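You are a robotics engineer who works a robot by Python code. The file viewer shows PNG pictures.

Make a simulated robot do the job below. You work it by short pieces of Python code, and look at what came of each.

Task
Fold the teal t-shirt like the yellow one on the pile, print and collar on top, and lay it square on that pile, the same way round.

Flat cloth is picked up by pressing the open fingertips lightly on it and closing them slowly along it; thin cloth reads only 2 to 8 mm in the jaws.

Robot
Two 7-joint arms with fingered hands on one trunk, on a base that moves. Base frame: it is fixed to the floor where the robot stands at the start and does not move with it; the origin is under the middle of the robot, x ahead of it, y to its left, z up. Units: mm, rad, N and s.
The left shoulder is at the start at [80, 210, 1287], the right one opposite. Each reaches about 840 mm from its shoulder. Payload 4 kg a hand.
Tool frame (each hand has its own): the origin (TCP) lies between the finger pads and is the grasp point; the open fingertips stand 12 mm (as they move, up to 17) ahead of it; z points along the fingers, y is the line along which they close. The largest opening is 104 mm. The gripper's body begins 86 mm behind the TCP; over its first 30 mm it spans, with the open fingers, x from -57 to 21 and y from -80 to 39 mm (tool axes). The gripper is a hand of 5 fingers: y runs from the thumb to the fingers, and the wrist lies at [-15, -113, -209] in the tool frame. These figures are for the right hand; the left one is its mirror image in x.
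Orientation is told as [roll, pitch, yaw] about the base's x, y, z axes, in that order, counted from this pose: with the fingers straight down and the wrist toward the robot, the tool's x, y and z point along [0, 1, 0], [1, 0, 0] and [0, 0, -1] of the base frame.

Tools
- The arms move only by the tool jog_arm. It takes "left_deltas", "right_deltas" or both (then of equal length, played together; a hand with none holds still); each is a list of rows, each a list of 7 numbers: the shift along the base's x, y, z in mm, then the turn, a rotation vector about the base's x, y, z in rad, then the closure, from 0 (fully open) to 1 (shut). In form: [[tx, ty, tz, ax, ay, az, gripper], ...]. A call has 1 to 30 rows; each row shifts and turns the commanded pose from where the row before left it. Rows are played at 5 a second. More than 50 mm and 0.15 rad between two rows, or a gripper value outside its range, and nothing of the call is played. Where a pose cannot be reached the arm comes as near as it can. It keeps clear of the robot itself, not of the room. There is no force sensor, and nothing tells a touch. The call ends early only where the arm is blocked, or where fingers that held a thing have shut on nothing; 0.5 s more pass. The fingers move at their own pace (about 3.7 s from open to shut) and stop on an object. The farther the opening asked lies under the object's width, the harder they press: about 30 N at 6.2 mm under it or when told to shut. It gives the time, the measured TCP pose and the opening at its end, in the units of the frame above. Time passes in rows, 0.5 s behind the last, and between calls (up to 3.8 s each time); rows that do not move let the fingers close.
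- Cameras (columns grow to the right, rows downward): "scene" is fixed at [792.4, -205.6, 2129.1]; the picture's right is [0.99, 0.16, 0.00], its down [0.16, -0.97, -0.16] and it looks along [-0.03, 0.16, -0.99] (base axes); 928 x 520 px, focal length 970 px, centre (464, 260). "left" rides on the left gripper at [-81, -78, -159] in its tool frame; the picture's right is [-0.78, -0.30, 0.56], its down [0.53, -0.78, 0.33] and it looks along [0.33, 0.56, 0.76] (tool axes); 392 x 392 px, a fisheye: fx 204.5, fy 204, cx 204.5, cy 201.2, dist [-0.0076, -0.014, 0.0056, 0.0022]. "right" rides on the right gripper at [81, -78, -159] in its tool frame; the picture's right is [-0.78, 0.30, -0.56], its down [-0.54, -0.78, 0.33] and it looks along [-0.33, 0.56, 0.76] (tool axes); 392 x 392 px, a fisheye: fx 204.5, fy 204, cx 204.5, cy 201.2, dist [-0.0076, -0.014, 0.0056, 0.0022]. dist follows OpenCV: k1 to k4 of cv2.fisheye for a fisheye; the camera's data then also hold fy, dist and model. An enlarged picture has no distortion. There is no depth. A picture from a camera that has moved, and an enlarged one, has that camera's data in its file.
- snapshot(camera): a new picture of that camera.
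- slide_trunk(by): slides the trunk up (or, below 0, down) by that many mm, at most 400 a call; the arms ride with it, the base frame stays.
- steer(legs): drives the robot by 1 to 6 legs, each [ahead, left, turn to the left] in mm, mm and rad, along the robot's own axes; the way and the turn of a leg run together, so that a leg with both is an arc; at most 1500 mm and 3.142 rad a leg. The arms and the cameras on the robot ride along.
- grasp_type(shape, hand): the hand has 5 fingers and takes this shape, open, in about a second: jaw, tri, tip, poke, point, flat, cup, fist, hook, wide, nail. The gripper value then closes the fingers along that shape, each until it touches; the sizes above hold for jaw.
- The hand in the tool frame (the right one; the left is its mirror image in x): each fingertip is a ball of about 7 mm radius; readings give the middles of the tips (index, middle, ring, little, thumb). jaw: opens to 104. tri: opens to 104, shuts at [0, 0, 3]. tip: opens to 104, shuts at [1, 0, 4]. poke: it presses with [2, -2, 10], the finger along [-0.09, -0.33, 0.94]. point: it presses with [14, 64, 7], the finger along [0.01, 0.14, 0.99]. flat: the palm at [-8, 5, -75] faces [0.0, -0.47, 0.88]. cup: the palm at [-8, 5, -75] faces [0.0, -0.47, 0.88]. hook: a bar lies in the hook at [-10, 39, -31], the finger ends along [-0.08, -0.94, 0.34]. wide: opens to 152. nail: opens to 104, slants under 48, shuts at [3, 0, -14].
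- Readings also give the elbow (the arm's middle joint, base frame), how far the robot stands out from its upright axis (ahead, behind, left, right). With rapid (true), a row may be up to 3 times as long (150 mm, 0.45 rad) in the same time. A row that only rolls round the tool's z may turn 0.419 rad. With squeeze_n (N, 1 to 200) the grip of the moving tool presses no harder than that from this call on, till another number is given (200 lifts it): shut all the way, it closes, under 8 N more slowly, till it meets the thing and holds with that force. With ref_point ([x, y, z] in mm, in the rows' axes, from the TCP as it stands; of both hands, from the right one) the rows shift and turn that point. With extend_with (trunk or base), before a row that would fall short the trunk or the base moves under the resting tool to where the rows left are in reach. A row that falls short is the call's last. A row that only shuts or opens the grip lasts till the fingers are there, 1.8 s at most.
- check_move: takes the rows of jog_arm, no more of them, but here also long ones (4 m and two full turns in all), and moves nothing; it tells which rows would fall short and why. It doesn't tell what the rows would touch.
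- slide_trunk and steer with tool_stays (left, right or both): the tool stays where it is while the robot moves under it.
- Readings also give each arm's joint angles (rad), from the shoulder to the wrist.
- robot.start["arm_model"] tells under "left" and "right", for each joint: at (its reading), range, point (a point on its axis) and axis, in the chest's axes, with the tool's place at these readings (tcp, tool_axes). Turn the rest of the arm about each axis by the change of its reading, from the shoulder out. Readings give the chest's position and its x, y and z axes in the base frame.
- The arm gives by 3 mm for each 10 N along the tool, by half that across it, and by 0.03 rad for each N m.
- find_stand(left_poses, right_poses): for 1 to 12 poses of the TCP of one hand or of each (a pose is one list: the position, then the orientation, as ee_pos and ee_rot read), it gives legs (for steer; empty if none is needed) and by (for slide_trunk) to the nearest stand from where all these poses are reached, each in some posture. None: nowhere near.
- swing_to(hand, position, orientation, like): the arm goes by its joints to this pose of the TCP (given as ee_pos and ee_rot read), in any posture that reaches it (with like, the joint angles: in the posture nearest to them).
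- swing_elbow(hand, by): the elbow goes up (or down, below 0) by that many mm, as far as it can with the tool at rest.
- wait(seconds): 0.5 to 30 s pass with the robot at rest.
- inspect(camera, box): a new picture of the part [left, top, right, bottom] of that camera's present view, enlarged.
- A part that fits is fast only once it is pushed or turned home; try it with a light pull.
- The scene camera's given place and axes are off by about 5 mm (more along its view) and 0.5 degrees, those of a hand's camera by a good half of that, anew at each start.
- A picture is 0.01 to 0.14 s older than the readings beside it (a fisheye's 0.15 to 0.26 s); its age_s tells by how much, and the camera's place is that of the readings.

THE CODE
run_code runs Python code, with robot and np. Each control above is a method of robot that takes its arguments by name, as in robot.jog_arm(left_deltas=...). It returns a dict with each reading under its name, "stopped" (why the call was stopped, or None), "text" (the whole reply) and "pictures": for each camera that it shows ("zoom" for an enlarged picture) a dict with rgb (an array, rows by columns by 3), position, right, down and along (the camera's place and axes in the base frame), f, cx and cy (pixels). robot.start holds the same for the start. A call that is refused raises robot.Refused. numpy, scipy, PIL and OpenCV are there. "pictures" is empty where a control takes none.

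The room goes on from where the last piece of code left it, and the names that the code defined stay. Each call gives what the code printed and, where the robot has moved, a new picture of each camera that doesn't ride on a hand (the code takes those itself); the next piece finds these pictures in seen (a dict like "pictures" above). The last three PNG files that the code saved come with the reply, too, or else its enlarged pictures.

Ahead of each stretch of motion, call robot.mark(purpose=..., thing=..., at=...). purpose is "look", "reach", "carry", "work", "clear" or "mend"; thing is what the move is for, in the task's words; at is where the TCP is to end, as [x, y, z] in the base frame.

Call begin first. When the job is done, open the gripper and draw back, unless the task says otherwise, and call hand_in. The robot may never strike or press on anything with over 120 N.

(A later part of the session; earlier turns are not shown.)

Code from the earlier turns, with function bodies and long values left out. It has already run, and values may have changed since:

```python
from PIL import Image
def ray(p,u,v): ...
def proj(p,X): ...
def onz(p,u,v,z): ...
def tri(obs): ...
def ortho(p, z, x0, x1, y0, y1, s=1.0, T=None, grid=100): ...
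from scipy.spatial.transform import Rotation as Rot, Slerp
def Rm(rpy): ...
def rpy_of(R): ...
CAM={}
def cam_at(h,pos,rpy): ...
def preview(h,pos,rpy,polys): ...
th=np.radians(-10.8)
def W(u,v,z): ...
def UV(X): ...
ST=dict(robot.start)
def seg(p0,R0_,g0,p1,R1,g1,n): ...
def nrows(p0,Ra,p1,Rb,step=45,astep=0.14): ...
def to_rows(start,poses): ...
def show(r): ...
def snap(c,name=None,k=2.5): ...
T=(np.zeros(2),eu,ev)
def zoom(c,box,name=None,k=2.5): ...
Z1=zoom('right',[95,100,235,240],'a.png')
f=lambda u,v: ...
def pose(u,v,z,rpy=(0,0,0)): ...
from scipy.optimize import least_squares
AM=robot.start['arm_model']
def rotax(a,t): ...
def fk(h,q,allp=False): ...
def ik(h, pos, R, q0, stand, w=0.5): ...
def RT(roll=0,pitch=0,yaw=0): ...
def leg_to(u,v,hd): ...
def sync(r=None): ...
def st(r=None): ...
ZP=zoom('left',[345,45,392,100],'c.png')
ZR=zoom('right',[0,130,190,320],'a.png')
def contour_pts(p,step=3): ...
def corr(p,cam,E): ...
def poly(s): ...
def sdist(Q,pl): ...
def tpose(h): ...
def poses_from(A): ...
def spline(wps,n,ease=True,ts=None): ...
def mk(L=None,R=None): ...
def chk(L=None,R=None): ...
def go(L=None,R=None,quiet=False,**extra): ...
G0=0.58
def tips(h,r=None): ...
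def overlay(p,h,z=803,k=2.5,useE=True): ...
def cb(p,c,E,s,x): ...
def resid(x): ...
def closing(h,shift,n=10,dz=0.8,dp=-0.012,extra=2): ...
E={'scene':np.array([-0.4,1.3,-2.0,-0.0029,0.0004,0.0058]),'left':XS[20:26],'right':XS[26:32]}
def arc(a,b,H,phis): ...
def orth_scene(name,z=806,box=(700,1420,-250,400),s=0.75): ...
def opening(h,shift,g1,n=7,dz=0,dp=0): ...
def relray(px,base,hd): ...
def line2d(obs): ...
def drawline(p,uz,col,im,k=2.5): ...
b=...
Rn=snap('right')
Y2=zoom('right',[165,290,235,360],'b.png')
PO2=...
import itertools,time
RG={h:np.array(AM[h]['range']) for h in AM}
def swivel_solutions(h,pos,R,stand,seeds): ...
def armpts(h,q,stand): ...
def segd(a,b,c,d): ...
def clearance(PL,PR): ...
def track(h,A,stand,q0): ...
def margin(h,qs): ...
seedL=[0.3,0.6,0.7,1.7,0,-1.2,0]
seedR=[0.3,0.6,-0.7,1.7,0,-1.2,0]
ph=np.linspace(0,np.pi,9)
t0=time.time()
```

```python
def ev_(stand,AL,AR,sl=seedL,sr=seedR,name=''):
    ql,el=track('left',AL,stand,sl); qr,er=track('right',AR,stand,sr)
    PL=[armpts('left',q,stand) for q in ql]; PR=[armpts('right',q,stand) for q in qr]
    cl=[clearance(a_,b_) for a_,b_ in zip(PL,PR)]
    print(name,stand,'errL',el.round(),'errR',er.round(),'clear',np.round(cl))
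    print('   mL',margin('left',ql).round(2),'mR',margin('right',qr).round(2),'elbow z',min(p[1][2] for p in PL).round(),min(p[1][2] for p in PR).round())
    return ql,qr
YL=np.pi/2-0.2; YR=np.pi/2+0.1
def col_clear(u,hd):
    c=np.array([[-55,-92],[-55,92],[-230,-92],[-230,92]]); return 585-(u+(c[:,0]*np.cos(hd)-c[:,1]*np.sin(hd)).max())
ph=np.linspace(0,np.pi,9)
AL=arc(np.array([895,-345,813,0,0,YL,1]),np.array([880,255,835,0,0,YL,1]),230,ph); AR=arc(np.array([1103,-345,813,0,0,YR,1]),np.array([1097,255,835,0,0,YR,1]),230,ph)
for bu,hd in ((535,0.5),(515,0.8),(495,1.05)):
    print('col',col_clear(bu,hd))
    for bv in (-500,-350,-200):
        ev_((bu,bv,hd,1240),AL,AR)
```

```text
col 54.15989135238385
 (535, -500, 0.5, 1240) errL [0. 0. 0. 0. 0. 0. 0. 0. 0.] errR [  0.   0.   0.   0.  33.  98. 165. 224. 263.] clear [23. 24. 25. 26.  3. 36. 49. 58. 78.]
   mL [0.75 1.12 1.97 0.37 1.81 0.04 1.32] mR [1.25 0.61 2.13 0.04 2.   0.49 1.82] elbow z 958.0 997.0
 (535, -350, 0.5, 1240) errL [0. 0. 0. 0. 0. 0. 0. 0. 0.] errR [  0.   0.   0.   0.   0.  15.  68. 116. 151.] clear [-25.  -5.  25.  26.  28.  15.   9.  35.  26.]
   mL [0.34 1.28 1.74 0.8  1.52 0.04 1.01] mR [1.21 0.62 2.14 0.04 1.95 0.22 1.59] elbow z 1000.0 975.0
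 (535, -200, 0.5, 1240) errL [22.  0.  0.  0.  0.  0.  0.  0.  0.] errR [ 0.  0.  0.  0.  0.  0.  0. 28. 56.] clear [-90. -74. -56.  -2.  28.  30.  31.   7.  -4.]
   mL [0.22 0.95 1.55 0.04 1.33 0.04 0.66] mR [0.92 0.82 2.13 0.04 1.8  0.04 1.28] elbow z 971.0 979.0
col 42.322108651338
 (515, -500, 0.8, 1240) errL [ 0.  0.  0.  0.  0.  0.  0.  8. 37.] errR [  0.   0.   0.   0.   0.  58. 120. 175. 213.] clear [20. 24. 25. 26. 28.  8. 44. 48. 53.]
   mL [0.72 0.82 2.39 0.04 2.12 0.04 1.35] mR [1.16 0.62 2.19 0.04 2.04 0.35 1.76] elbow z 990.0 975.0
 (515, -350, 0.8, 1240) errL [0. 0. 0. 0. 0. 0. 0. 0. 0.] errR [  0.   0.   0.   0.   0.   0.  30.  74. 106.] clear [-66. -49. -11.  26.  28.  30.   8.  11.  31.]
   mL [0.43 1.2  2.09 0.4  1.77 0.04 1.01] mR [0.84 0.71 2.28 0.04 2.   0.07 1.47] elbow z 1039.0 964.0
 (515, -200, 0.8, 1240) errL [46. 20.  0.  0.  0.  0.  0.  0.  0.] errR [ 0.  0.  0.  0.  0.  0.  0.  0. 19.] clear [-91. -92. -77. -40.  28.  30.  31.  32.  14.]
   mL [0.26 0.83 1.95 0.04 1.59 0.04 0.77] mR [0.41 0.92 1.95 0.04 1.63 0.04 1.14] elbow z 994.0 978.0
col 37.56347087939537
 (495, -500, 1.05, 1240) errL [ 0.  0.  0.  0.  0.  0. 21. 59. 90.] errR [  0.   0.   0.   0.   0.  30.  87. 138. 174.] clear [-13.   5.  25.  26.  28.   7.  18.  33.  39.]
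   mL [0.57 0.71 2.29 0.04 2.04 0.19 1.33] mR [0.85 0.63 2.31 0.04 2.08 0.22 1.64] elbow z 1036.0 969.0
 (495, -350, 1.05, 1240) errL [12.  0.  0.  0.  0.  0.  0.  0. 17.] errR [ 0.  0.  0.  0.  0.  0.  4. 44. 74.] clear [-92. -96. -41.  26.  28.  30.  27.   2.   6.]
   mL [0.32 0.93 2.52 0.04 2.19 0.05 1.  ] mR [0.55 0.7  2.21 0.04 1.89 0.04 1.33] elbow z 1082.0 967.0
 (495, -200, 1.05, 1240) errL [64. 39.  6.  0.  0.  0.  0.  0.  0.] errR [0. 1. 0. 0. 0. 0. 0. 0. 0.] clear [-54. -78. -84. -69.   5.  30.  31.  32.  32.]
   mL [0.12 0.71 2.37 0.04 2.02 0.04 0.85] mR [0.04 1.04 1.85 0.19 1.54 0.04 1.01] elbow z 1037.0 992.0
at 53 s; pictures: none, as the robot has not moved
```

```python
def foldpaths(ph,vend=255):
    AL=arc(np.array([895,-345,813,0,0,-np.pi/2,1]),np.array([880,vend,838,0,0,-np.pi/2,1]),205,ph)
    AR=arc(np.array([1103,-345,813,0,0,np.pi/2,1]),np.array([1097,vend,838,0,-0.45,np.pi/2,1]),205,ph)
    AL[:,3]+=0.3*np.sin(ph); AL[:,4]+=-0.35*np.sin(ph); AR[:,4]+=-0.25*np.sin(ph)
    return AL,AR
AL,AR=foldpaths(np.linspace(0,np.pi,9))
PLk=np.array([[880,-45,815,0,-0.15,YL,1],[880,0,950,0,-0.3,YL,1]]); PRk=np.array([[1100,-45,815,0,-0.15,YR,1],[1100,0,950,0,-0.3,YR,1]])
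for stand in [(535,-190,0.5,1186),(535,-220,0.5,1186),(535,-220,0.5,1230),(520,-220,0.7,1186),(520,-250,0.7,1186),(550,-200,0.3,1186)]:
    ql,qr=ev_(stand,AL,AR,name='fold'); print('    ',ql[0].round(2),qr[0].round(2),ql[-1].round(2),qr[-1].round(2))
    ev_(stand,PLk,PRk,name='pick')
```

```text
fold (535, -190, 0.5, 1186) errL [0. 0. 0. 0. 0. 0. 0. 0. 0.] errR [0. 0. 0. 0. 0. 0. 0. 0. 8.] clear [  9.  30.  56. 115. 132. 134. 136. 137. 133.]
   mL [0.81 1.14 1.75 0.77 1.27 0.04 1.09] mR [0.86 0.99 2.21 0.04 1.6  0.04 1.45] elbow z 933.0 927.0
     [-1.06  0.76 -0.03  0.97  0.56 -1.37 -1.  ] [ 0.98  0.6  -0.32  1.26  0.85 -1.88 -1.55] [ 0.51  1.01 -0.82  0.81  1.27 -1.88 -1.91] [-0.28  1.18 -0.03  0.07  1.24 -0.72 -1.53]
pick (535, -190, 0.5, 1186) errL [0. 0.] errR [0. 0.] clear [39. 48.]
   mL [0.49 1.53 2.09 0.96 1.46 0.04 1.41] mR [1.49 1.34 2.17 1.09 1.78 0.48 1.81] elbow z 908.0 937.0
fold (535, -220, 0.5, 1186) errL [0. 0. 0. 0. 0. 0. 0. 0. 0.] errR [ 0.  0.  0.  0.  0.  0.  0.  0. 24.] clear [ 25.  32.  62. 126. 132. 134. 136. 137. 126.]
   mL [0.88 1.06 1.72 0.62 1.22 0.04 0.99] mR [0.94 0.98 2.23 0.04 1.68 0.04 1.48] elbow z 930.0 924.0
     [-0.99  0.7  -0.06  1.06  0.59 -1.42 -1.02] [ 0.93  0.57 -0.34  1.29  0.86 -1.84 -1.48] [ 0.5   1.09 -0.84  0.65  1.3  -1.87 -2.02] [-0.33  1.18  0.05  0.07  1.17 -0.63 -1.52]
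pick (535, -220, 0.5, 1186) errL [0. 0.] errR [0. 0.] clear [42. 48.]
   mL [0.61 1.55 2.17 0.9  1.53 0.04 1.44] mR [1.56 1.31 2.18 1.03 1.8  0.54 1.84] elbow z 902.0 943.0
fold (535, -220, 0.5, 1230) errL [0. 0. 0. 0. 0. 0. 0. 0. 0.] errR [ 0.  0.  0.  0.  0.  0.  0.  2. 37.] clear [ 37.  40.  64. 126. 132. 134. 136. 135. 120.]
   mL [0.86 1.13 1.83 0.5  1.35 0.04 0.88] mR [0.94 0.96 2.23 0.04 1.6  0.11 1.37] elbow z 960.0 962.0
     [-1.01  0.67 -0.03  0.96  0.59 -1.32 -1.1 ] [ 0.93  0.53 -0.34  1.2   0.82 -1.74 -1.58] [ 0.44  1.04 -0.74  0.53  1.16 -1.81 -2.12] [-0.34  1.11  0.12  0.07  1.19 -0.57 -1.63]
pick (535, -220, 0.5, 1230) errL [0. 0.] errR [0. 0.] clear [42. 48.]
   mL [0.68 1.51 2.27 0.95 1.66 0.04 1.31] mR [1.58 1.38 2.2  0.92 1.81 0.6  1.74] elbow z 943.0 982.0
fold (520, -220, 0.7, 1186) errL [152. 131. 108.  93.  87.  88.  92.  99. 107.] errR [0. 0. 0. 0. 0. 0. 0. 0. 0.] clear [ 12.  27.  73. 123. 162. 170. 177. 180. 182.]
   mL [0.12 0.04 0.04 0.7  1.29 0.19 0.04] mR [0.59 1.01 2.14 0.07 1.56 0.04 1.43] elbow z 1215.0 922.0
     [-1.75  1.61  2.53  1.46 -0.35 -0.82  2.96] [ 1.17  0.56 -0.25  1.3   0.81 -1.92 -1.58] [-0.34  1.63  2.26  1.11 -1.57 -1.47  2.96] [-0.08  1.16 -0.07  0.11  1.27 -0.74 -1.51]
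pick (520, -220, 0.7, 1186) errL [0. 0.] errR [0. 0.] clear [34. 48.]
   mL [0.7  1.48 2.43 1.12 1.7  0.04 1.43] mR [1.29 1.38 2.22 1.15 1.81 0.45 1.82] elbow z 921.0 929.0
fold (520, -250, 0.7, 1186) errL [148. 125. 104.  90.  87.  89.  96. 104. 112.] errR [ 0.  0.  0.  0.  0.  0.  0.  0. 15.] clear [ 16.  41.  79. 133. 163. 172. 179. 182. 173.]
   mL [0.23 0.04 0.04 0.72 1.29 0.16 0.04] mR [0.71 0.99 2.24 0.04 1.64 0.04 1.49] elbow z 1209.0 919.0
     [-1.64  1.63  2.53  1.52 -0.51 -0.97  2.96] [ 1.11  0.54 -0.26  1.34  0.81 -1.89 -1.51] [-0.29  1.6   2.23  1.04 -1.57 -1.49  2.96] [-0.13  1.18  0.01  0.07  1.2  -0.66 -1.51]
pick (520, -250, 0.7, 1186) errL [0. 0.] errR [0. 0.] clear [42. 48.]
   mL [0.84 1.51 2.51 1.07 1.78 0.04 1.48] mR [1.36 1.35 2.21 1.09 1.83 0.5  1.85] elbow z 916.0 935.0
fold (550, -200, 0.3, 1186) errL [0. 0. 0. 0. 0. 0. 0. 0. 0.] errR [ 0.  0.  0.  0.  0.  0.  0.  7. 39.] clear [ 42.  49.  78. 131. 132. 134. 136. 133. 119.]
   mL [0.84 1.17 1.55 0.55 1.13 0.04 1.13] mR [1.14 0.88 2.17 0.04 1.63 0.1  1.48] elbow z 913.0 933.0
     [-0.85  0.58 -0.13  1.26  0.57 -1.41 -0.86] [ 0.72  0.63 -0.4   1.22  0.9  -1.78 -1.46] [ 0.96  0.96 -1.01  1.05  1.39 -1.9  -1.87] [-0.53  1.19  0.07  0.07  1.15 -0.59 -1.53]
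pick (550, -200, 0.3, 1186) errL [0. 0.] errR [0. 0.] clear [42. 48.]
   mL [0.4  1.49 1.85 0.74 1.35 0.04 1.47] mR [1.79 1.25 2.18 0.91 1.78 0.57 1.81] elbow z 898.0 957.0
at 53 s; pictures: none, as the robot has not moved
```

```python
def foldpaths(ph,a_L=None,a_R=None,vend=238):
    a_L=np.array([895,-328,813,0,0,-np.pi/2,1]) if a_L is None else a_L
    a_R=np.array([1103,-328,813,0,0,np.pi/2,1]) if a_R is None else a_R
    AL=arc(a_L,np.array([882,vend,840,0,0,-np.pi/2,1]),195,ph)
    AR=arc(a_R,np.array([1097,vend,840,0,-0.45,np.pi/2,1]),195,ph)
    AL[:,3]+=0.3*np.sin(ph); AL[:,4]+=-0.35*np.sin(ph); AR[:,4]+=-0.25*np.sin(ph)
    return AL,AR
AL,AR=foldpaths(np.linspace(0,np.pi,9))
sL=[-1.0,0.7,-0.05,1.0,0.58,-1.4,-1.0]; sR=[1.0,0.55,-0.3,1.25,0.85,-1.85,-1.5]
for stand in [(528,-200,0.58,1215),(522,-205,0.65,1215),(528,-185,0.58,1215)]:
    ql,qr=ev_(stand,AL,AR,sL,sR,name='fold'); print('    ',ql[0].round(2),qr[0].round(2),ql[-1].round(2),qr[-1].round(2)); print(UV(armpts('right',qr[0],stand)).round(),armpts('right',qr[0],stand)[:,2].round())
    ev_(stand,PLk,PRk,name='pick')
```

```text
fold (528, -200, 0.58, 1215) errL [0. 0. 0. 0. 0. 0. 0. 0. 0.] errR [0. 0. 0. 0. 0. 0. 0. 0. 3.] clear [ 17.  20.  44. 103. 131. 133. 134. 135. 133.]
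   mL [0.83 1.15 1.93 0.57 1.43 0.04 0.98] mR [0.85 1.04 2.28 0.04 1.64 0.04 1.39] elbow z 956.0 948.0
     [-1.03  0.76 -0.09  0.87  0.63 -1.32 -1.11] [ 1.02  0.54 -0.28  1.23  0.8  -1.82 -1.59] [ 0.28  1.02 -0.63  0.6   1.1  -1.84 -2.02] [-0.18  1.13  0.04  0.07  1.22 -0.74 -1.61]
[[ 708. -334.]
 [ 830. -396.]
 [1118. -442.]
 [1103. -348.]
 [1103. -328.]
 [1022. -406.]] [1215.  948. 1022.  903.  813.  973.]
pick (528, -200, 0.58, 1215) errL [0. 0.] errR [0. 0.] clear [35. 48.]
   mL [0.61 1.58 2.28 1.06 1.63 0.04 1.31] mR [1.42 1.41 2.2  1.05 1.8  0.51 1.75] elbow z 939.0 959.0
fold (522, -205, 0.65, 1215) errL [0. 0. 0. 0. 0. 0. 0. 0. 0.] errR [0. 0. 0. 0. 0. 0. 0. 0. 0.] clear [ 10.  18.  45. 103. 131. 133. 134. 135. 135.]
   mL [0.79 1.04 2.   0.33 1.49 0.04 0.89] mR [0.78 1.08 2.31 0.12 1.63 0.04 1.39] elbow z 964.0 947.0
     [-1.07  0.82 -0.09  0.77  0.65 -1.3  -1.16] [ 1.09  0.53 -0.26  1.24  0.79 -1.84 -1.61] [ 0.11  1.12 -0.57  0.37  1.06 -1.79 -2.11] [-0.09  1.08 -0.01  0.15  1.23 -0.77 -1.57]
[[ 711. -326.]
 [ 832. -388.]
 [1118. -442.]
 [1103. -348.]
 [1103. -328.]
 [1022. -406.]] [1215.  947. 1022.  903.  813.  973.]
pick (522, -205, 0.65, 1215) errL [0. 0.] errR [0. 0.] clear [30. 45.]
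   mL [0.68 1.55 2.4  1.12 1.71 0.04 1.33] mR [1.34 1.43 2.21 1.08 1.81 0.48 1.74] elbow z 945.0 956.0
fold (528, -185, 0.58, 1215) errL [0. 0. 0. 0. 0. 0. 0. 0. 0.] errR [0. 0. 0. 0. 0. 0. 0. 0. 0.] clear [ 11.  17.  43. 101. 131. 133. 134. 135. 135.]
   mL [0.81 1.19 1.95 0.64 1.46 0.04 1.03] mR [0.82 1.11 2.29 0.17 1.63 0.04 1.38] elbow z 956.0 950.0
     [-1.06  0.79 -0.09  0.82  0.63 -1.29 -1.1 ] [ 1.04  0.55 -0.28  1.22  0.8  -1.83 -1.62] [ 0.27  0.98 -0.62  0.68  1.09 -1.85 -1.97] [-0.15  1.06 -0.04  0.2   1.24 -0.78 -1.54]
[[ 708. -319.]
 [ 831. -386.]
 [1118. -442.]
 [1103. -348.]
 [1103. -328.]
 [1022. -406.]] [1215.  950. 1022.  903.  813.  973.]
pick (528, -185, 0.58, 1215) errL [0. 0.] errR [0. 0.] clear [26. 41.]
   mL [0.55 1.55 2.23 1.09 1.6  0.04 1.28] mR [1.38 1.43 2.2  1.07 1.79 0.48 1.73] elbow z 942.0 956.0
at 53 s; pictures: none, as the robot has not moved
```

```python
lg=leg_to(526,-198,0.6); print(lg)
robot.mark(purpose="reach",thing="the teal t-shirt's hem corners",at=W(1103,-347,880).tolist())
r=robot.slide_trunk(by=30); sync(r)
r=robot.steer(legs=[lg]); sync(r); st()
S=orth_scene('c.png',z=808); snap('left','a.png'); snap('right','b.png')
```

```text
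[-82.91024012103503, -122.24190199273379, 0.6025044407846123]
stopped None clock 56.3
left uvz [778.   44.7] 935.8 rpy [ 0.004 -0.004  0.708] gap 43.7 elbow [492.  32.] 916.0 q [-0.358, 0.129, -0.443, 2.255, -0.473, -1.906, 0.648]
    tips [[-6.1, 29.0, 4.4], [11.0, 28.8, 3.7], [28.3, 29.0, 0.0], [42.9, 31.0, -11.9], [1.4, -28.6, 3.3]]
right uvz [1083.4 -210.3] 934.5 rpy [ 0.002 -0.     0.905] gap 43.1 elbow [ 818. -136.] 1009.0 q [-0.372, 0.829, 1.274, 1.888, -0.199, -1.895, -1.285]
    tips [[5.7, 29.5, 4.2], [-11.1, 29.7, 4.2], [-27.4, 28.8, 0.4], [-42.3, 31.3, -12.2], [0.8, -28.6, 3.4]]
base uv [ 531.4 -197.9] hd 0.604 chest z 1215.5 out [520.0, 270.0, 290.0, 430.0]
at 56 s; pictures: scene, c.png, a.png, b.png
```

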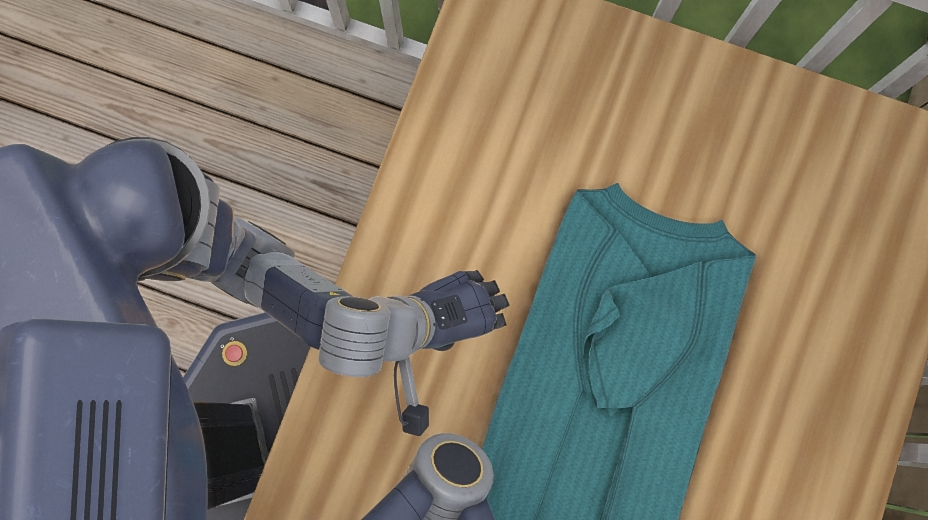

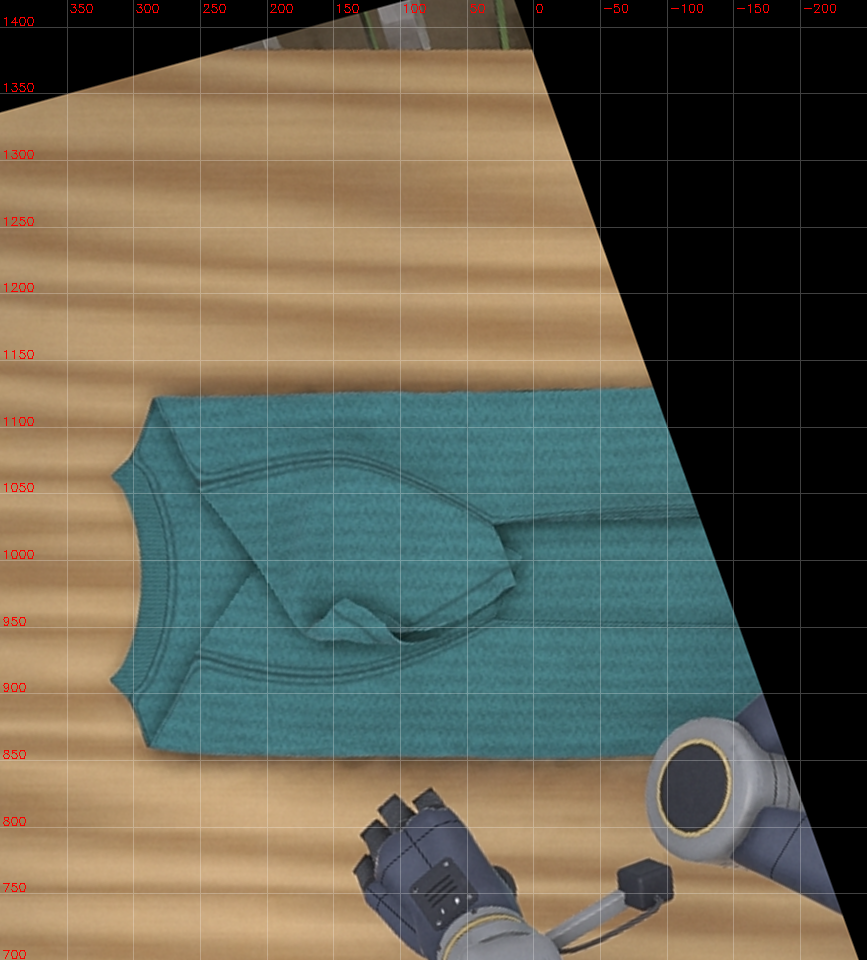

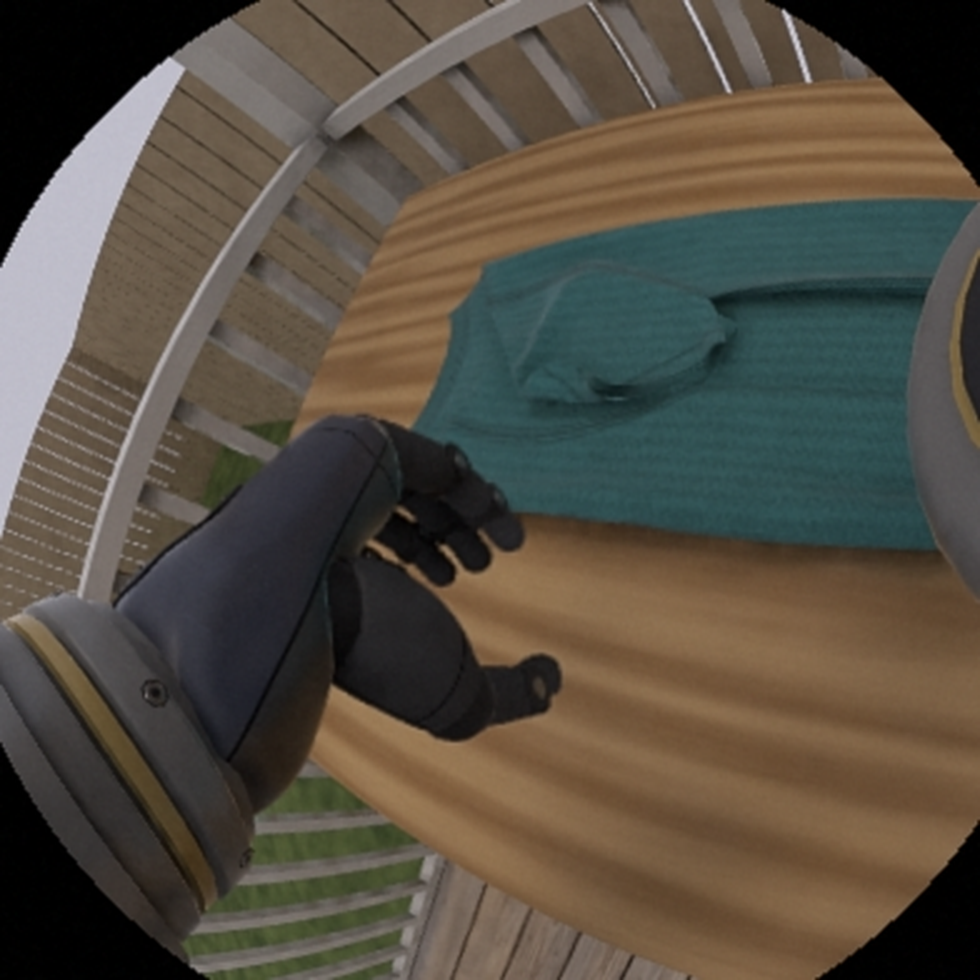

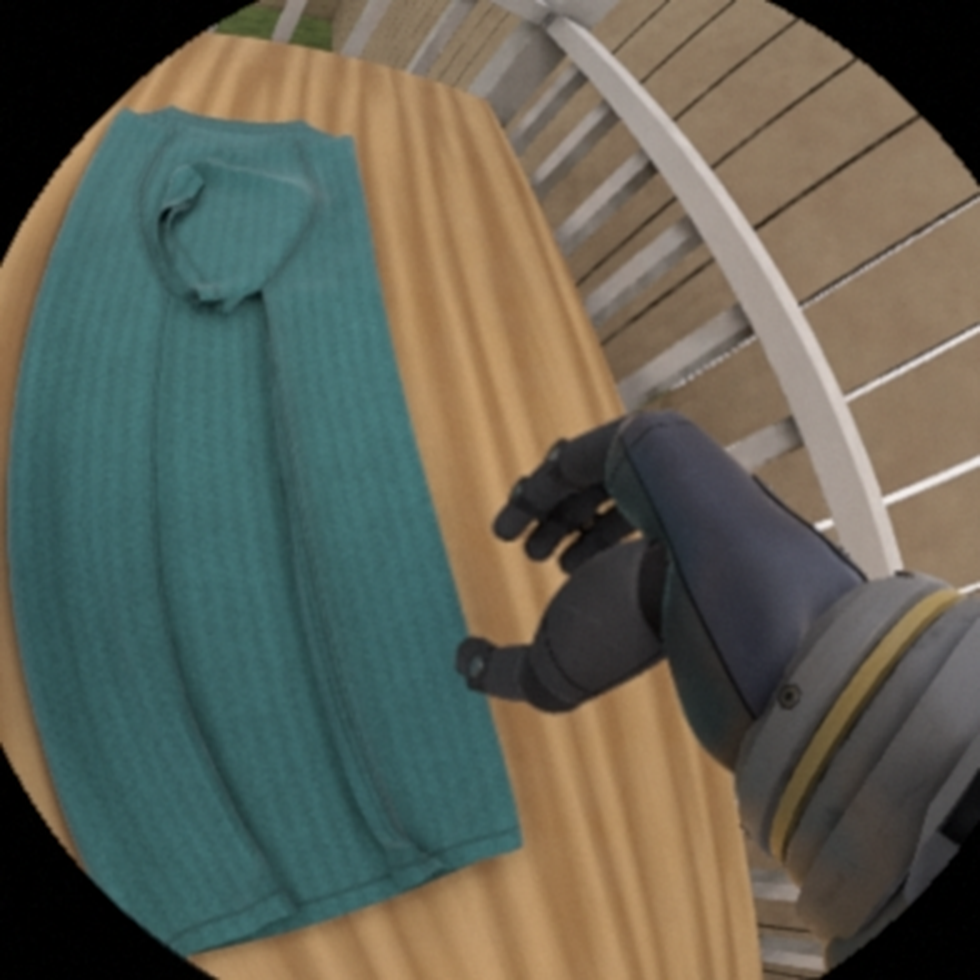

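```python
H1=zoom('right',[50,270,230,392]); Image.fromarray(ortho(corr(H1,'right',E),809,820,1180,-430,-200,0.4,T,50)).save('a.png')
H2=zoom('right',[30,20,160,150]); Image.fromarray(ortho(corr(H2,'right',E),807,820,1180,-50,400,0.5,T,50)).save('b.png')
def cur_stand():
    b=ST['robot x, y, heading']; uv=UV(np.array(b[:2])); return (uv[0],uv[1],b[2]-th,ST['chest position'][2])
def ik_elbow(h,a_,q0,stand,el,w=0.02):
    c=W(stand[0],stand[1],stand[3]); Rc=rotax([0,0,1],th+stand[2]); pl=Rc.T@(W(*a_[:3])-c); Rl=Rc.T@RT(*a_[3:6]); e=Rc.T@(W(*el)-c)
    def res(q):
        p,Q,pts=fk(h,q,True); return np.r_[p-pl,200*Rot.from_matrix(Q@Rl.T).as_rotvec(),w*(pts[3]-e),0.1*(q-q0)]
    s=least_squares(res,np.clip(q0,RG[h][:,0]+.05,RG[h][:,1]-.05),bounds=(RG[h][:,0]+.04,RG[h][:,1]-.04)); return s.x,np.linalg.norm(s.fun[:6])
stand=cur_stand(); print(stand)
hovR=np.array([1103,-347,880,0,0,np.pi/2,G0])
for el in ((850,-500,990),(850,-570,1080),(860,-570,1150)):
    q,e=ik_elbow('right',hovR,np.array(sR),stand,el); Pp=armpts('right',q,stand); print(q.round(2),round(e,2),UV(Pp[1]).round(),Pp[1][2].round())
    q0=np.array(ST['right_joint angles']); pp=np.array([armpts('right',q0+(q-q0)*s,stand) for s in np.linspace(0,1,9)])
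    print('   tcp',np.c_[UV(pp[:,4]),pp[:,4,2]].round().tolist(),'elbow z',pp[:,1,2].min().round())
```

```text
(np.float64(531.4011943665441), np.float64(-197.93125227161661), np.float64(0.6044955592153876), 1215.5)
[ 1.48  0.79 -0.93  1.35  1.28 -1.73 -1.35] 0.01 [ 834. -494.] 996.0
   tcp [[1084.0, -210.0, 937.0], [1142.0, -218.0, 989.0], [1180.0, -227.0, 1030.0], [1201.0, -237.0, 1051.0], [1208.0, -249.0, 1049.0], [1203.0, -265.0, 1024.0], [1185.0, -289.0, 983.0], [1152.0, -318.0, 932.0], [1103.0, -347.0, 880.0]] elbow z 993.0
[ 1.63  1.12 -1.47  1.35  1.73 -1.38 -1.33] 0.01 [ 837. -567.] 1083.0
   tcp [[1084.0, -210.0, 937.0], [1164.0, -201.0, 1026.0], [1207.0, -193.0, 1106.0], [1224.0, -182.0, 1152.0], [1227.0, -175.0, 1153.0], [1221.0, -186.0, 1112.0], [1204.0, -220.0, 1041.0], [1167.0, -278.0, 959.0], [1103.0, -347.0, 880.0]] elbow z 1009.0
[ 1.62  1.34 -1.75  1.35  2.03 -1.17 -1.4 ] 0.01 [ 852. -586.] 1150.0
   tcp [[1084.0, -210.0, 937.0], [1173.0, -186.0, 1051.0], [1212.0, -161.0, 1156.0], [1216.0, -132.0, 1216.0], [1208.0, -109.0, 1213.0], [1202.0, -114.0, 1155.0], [1191.0, -159.0, 1065.0], [1162.0, -242.0, 967.0], [1103.0, -347.0, 880.0]] elbow z 1009.0
at 56 s; pictures: a.png, b.png
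```

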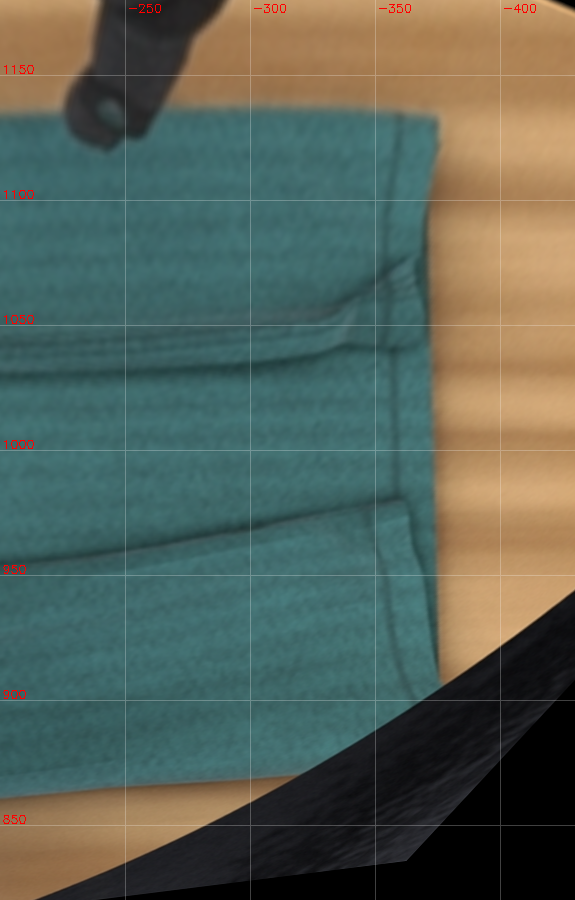

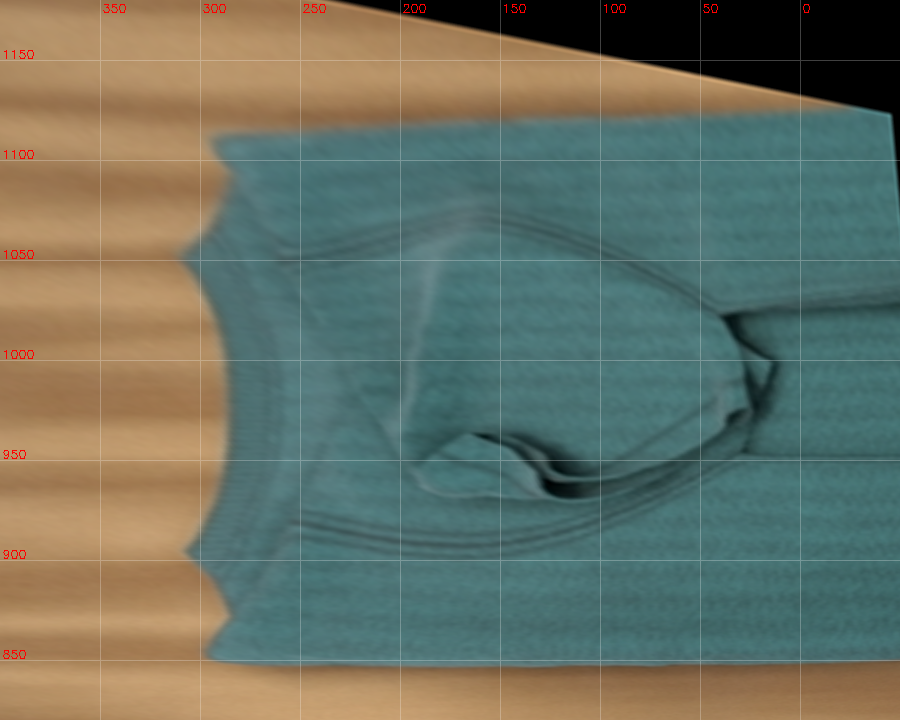

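```python
hovR=np.array([1105,-345,870,0,0,np.pi/2,G0])
q,e=ik_elbow('right',hovR,np.array(sR),stand,(850,-530,1020)); print(q.round(2),e)
robot.mark(purpose="reach",thing="the teal t-shirt's far hem corner",at=W(*hovR[:3]).tolist())
try:
    r=robot.swing_to(hand='right',position=W(*hovR[:3]).tolist(),orientation=rpy_of(RT(*hovR[3:6])).tolist(),like=q.tolist()); sync(r); st()
    b=zoom('right',[60,150,250,340],'b.png')
except robot.Refused as ex: print('refused',ex)
```

```text
[ 1.56  0.9  -1.18  1.33  1.46 -1.57 -1.34] 0.008868711801802844
stopped None clock 61.4
left uvz [778.2  45.3] 935.6 rpy [ 0.004 -0.002  0.706] gap 43.7 elbow [492.  32.] 916.0 q [-0.356, 0.129, -0.443, 2.257, -0.471, -1.906, 0.646]
    tips [[-6.1, 29.0, 4.4], [11.0, 28.8, 3.7], [28.3, 29.0, 0.0], [42.9, 31.0, -11.9], [1.4, -28.6, 3.3]]
right uvz [1105.4 -345.1] 870.1 rpy [ 0.002 -0.003  1.572] gap 43.1 elbow [ 831. -530.] 1028.0 q [1.569, 0.922, -1.208, 1.328, 1.485, -1.56, -1.342]
    tips [[5.7, 29.5, 4.2], [-11.1, 29.7, 4.2], [-27.4, 28.8, 0.4], [-42.3, 31.3, -12.2], [0.8, -28.6, 3.4]]
base uv [ 531.4 -197.8] hd 0.604 chest z 1215.4 out [460.0, 270.0, 290.0, 610.0]
at 61 s; pictures: scene, b.png
```

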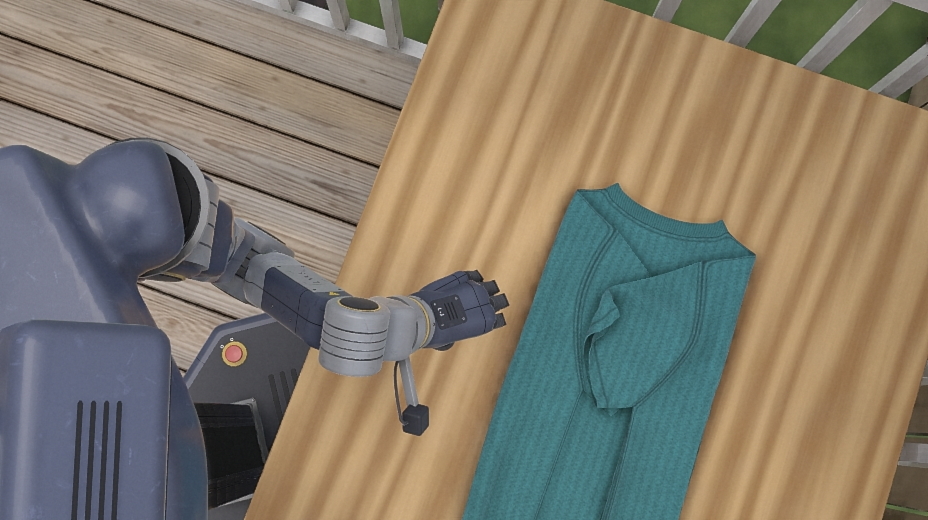

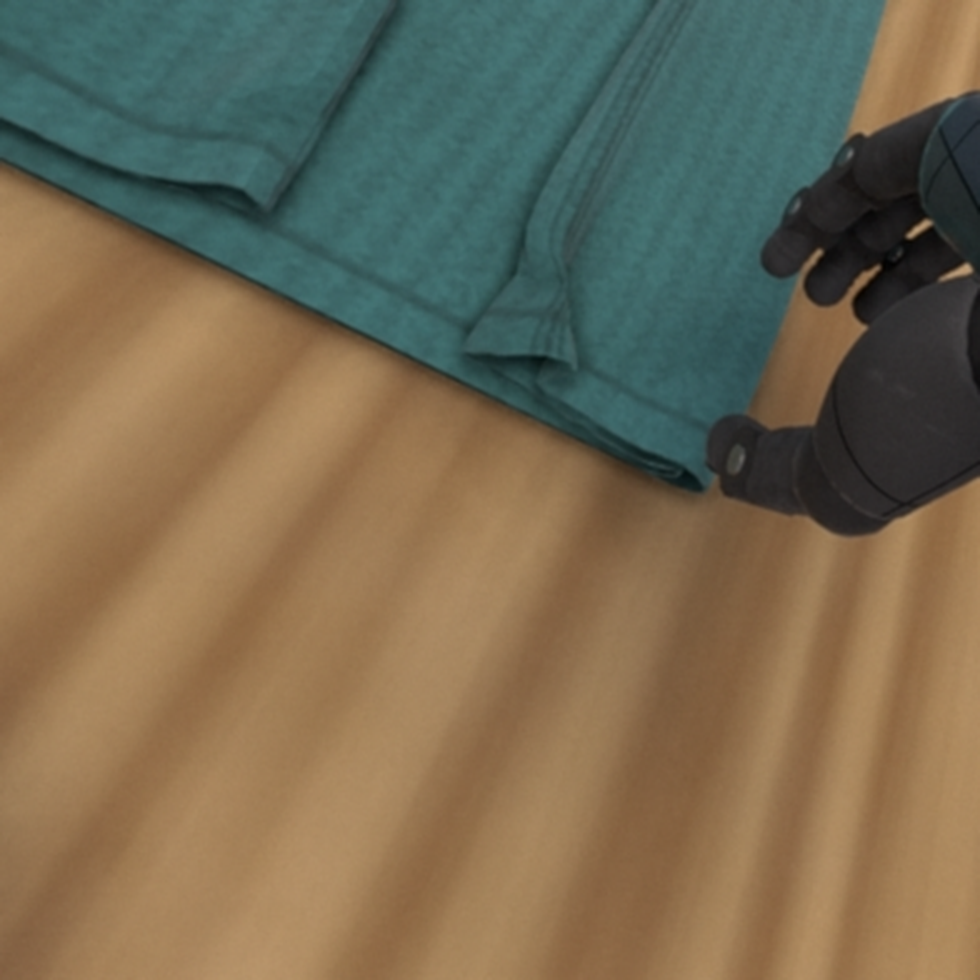

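```python
G2=0.53
aL=tpose('left'); aR=tpose('right')
AL=spline([aL,[870,-130,935,0,0,-0.55,G2],[897,-300,885,0,0,-1.42,G2],[898,-337,850,0,0,-np.pi/2,G2]],22,ts=[0,0.5,0.85,1])
AR=spline([aR,[1106,-339,850,0,0,np.pi/2,G2]],22)
AL[:,6]=AR[:,6]=G2
robot.mark(purpose="reach",thing="the teal t-shirt's hem corners",at=W(898,-337,850).tolist())
r=chk(AL,AR)
ql,qr=ev_(cur_stand(),AL[::3],AR[::3],ST['left_joint angles'],ST['right_joint angles'])
```

```text
left_deltas 22 max step 32.2 0.162
right_deltas 22 max step 1.2 0.0
every row is in reach
left fingertips at the last pose, as now bent (base frame): [[807.0, -526.0, 846.0], [823.0, -529.0, 846.0], [840.0, -532.0, 850.0], [855.0, -537.0, 862.0], [824.0, -470.0, 847.0]]
right fingertips at the last pose, as now bent (base frame): [[1022.0, -511.0, 846.0], [1039.0, -514.0, 846.0], [1056.0, -517.0, 850.0], [1071.0, -518.0, 862.0], [1017.0, -569.0, 847.0]]
 (np.float64(531.3824562350856), np.float64(-197.83302354654373), np.float64(0.6044955592153876), 1215.4) errL [0. 0. 0. 0. 0. 0. 0. 0.] errR [0. 0. 0. 0. 0. 0. 0. 0.] clear [207. 185. 161. 140. 120. 101.  73.  53.]
   mL [0.97 1.29 2.06 0.32 1.98 0.12 2.06] mR [0.32 1.28 1.42 1.24 1.43 0.24 1.56] elbow z 916.0 972.0
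at 61 s; pictures: scene
```

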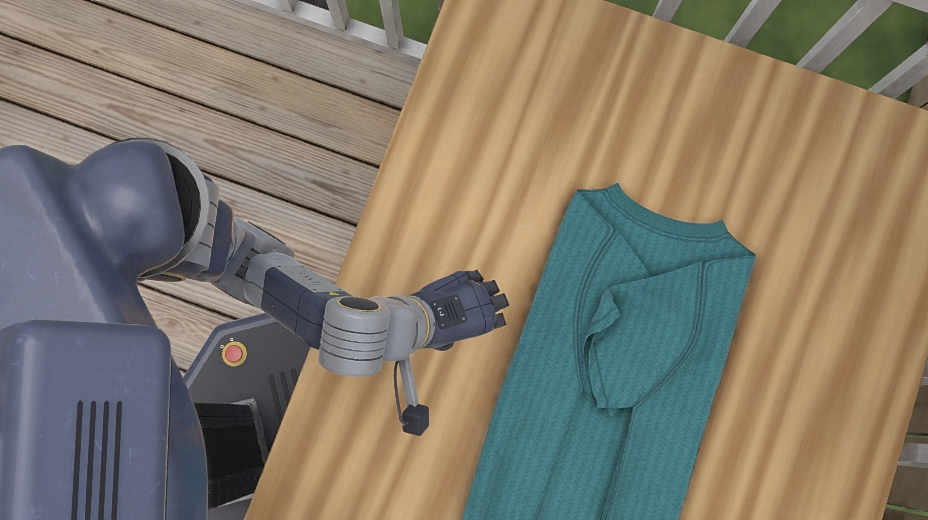

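```python
AL=spline([aL,[870,-130,935,0,0,-0.55,G2],[897,-300,885,0,0,-1.42,G2],[898,-337,850,0,0,-np.pi/2,G2]],25,ts=[0,0.5,0.85,1])
AR=spline([aR,[1106,-339,850,0,0,np.pi/2,G2]],25)
AL[:,6]=AR[:,6]=G2
r=go(AL,AR)
a=zoom('left',[150,150,320,320]); b=zoom('right',[80,150,250,320])
Image.fromarray(overlay(a,'left',808)).save('a.png'); Image.fromarray(overlay(b,'right',808)).save('b.png')
```

```text
stopped None clock 66.9
left uvz [ 897.5 -336.5] 850.4 rpy [-0.007 -0.    -1.57 ] gap 48.7 elbow [688. -27.] 1010.0 q [-0.859, 0.873, -0.569, 0.904, 0.937, -1.272, -0.923]
    tips [[-5.2, 30.8, 4.1], [11.3, 31.4, 4.4], [28.1, 32.5, -0.5], [42.8, 33.9, -11.8], [-0.2, -31.9, 2.9]]
right uvz [1106.3 -338.6] 850.0 rpy [0.    0.003 1.572] gap 48.0 elbow [ 830. -524.] 1021.0 q [1.557, 0.887, -1.225, 1.311, 1.449, -1.525, -1.36]
    tips [[6.2, 30.4, 4.1], [-11.0, 31.7, 4.4], [-27.6, 31.8, -0.2], [-43.1, 33.5, -12.1], [0.2, -32.4, 2.2]]
base uv [ 531.4 -197.8] hd 0.604 chest z 1215.4 out [470.0, 270.0, 300.0, 600.0]
left meas-cmd [-0.5  0.5] 0.4
right meas-cmd [0.3 0.4] 0.0
at 67 s; pictures: scene, a.png, b.png
```

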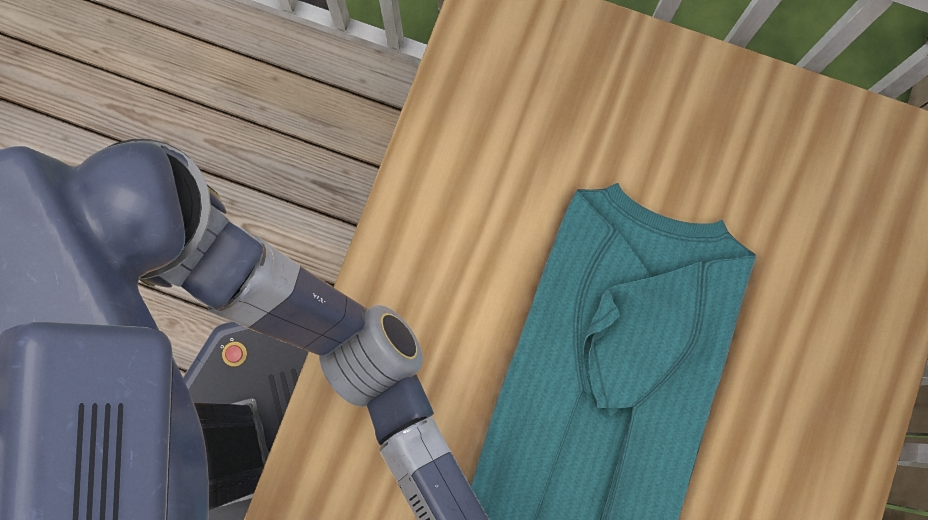

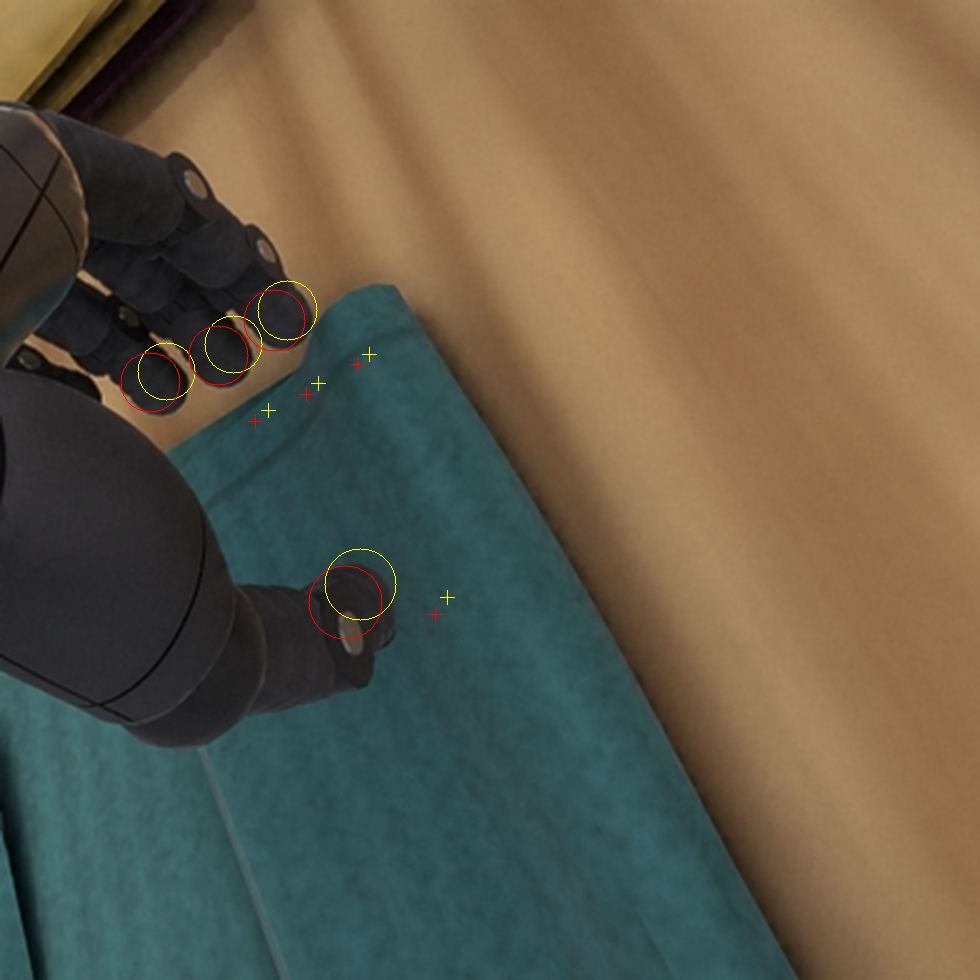

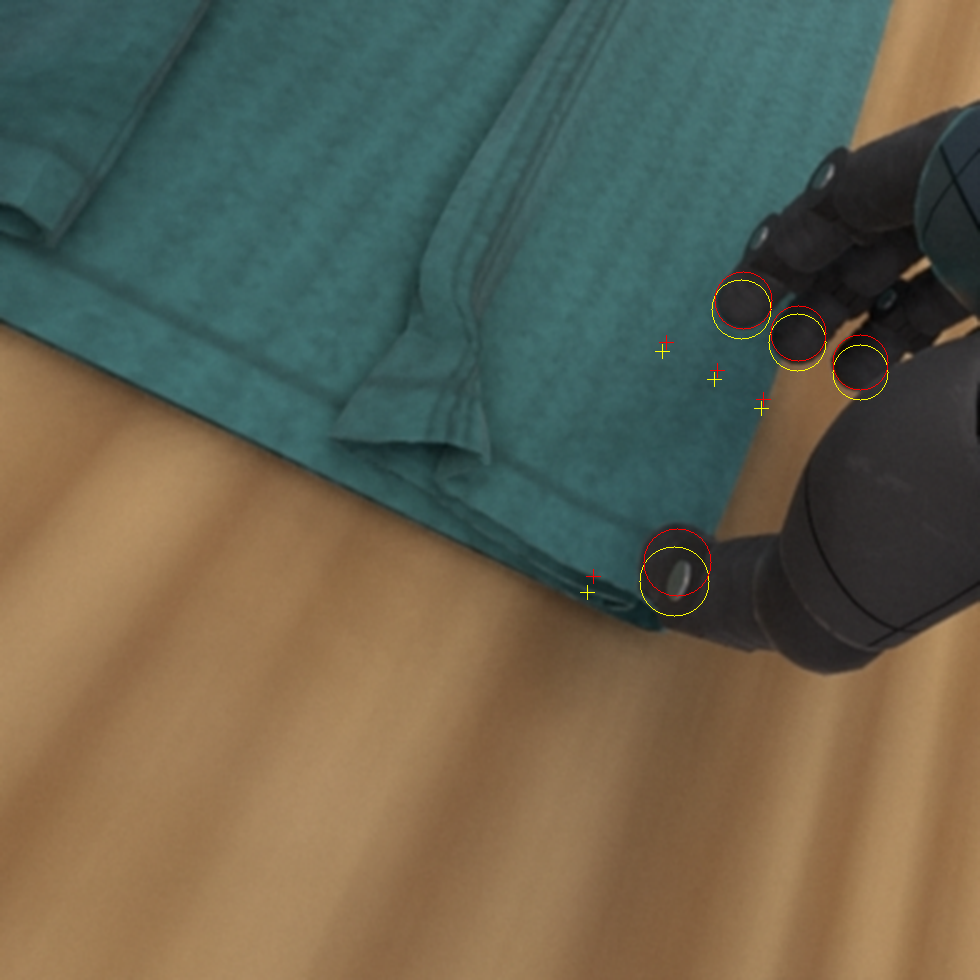

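```python
AL=spline([tpose('left'),[898,-338,811.5,0,-0.025,-np.pi/2,G2]],5); AR=spline([tpose('right'),[1106,-334,811.5,0,-0.025,np.pi/2,G2]],5)
r=go(AL,AR)
a=zoom('left',[150,170,300,320],'a.png'); b=zoom('right',[100,170,250,320],'b.png')
```

```text
stopped None clock 68.4
left uvz [ 898.2 -337.7] 815.8 rpy [-0.002 -0.035 -1.566] gap 48.7 elbow [680. -26.] 1001.0 q [-0.871, 0.833, -0.552, 0.824, 0.965, -1.176, -1.021]
    tips [[-5.2, 30.8, 4.1], [10.7, 31.2, 2.4], [28.1, 32.5, -0.5], [42.8, 33.9, -11.8], [-0.1, -33.0, 2.7]]
right uvz [1105.6 -334.2] 814.6 rpy [-0.002 -0.014  1.57 ] gap 48.4 elbow [ 826. -512.] 1008.0 q [1.543, 0.826, -1.236, 1.232, 1.419, -1.473, -1.443]
    tips [[6.2, 30.4, 4.1], [-10.9, 30.9, 3.7], [-27.6, 31.8, -0.2], [-43.1, 33.5, -12.1], [0.5, -32.7, 2.9]]
base uv [ 531.4 -197.8] hd 0.604 chest z 1215.7 out [470.0, 270.0, 300.0, 600.0]
left meas-cmd [0.2 0.3] 4.3
right meas-cmd [-0.4 -0.2] 3.1
at 68 s; pictures: scene, a.png, b.png
```

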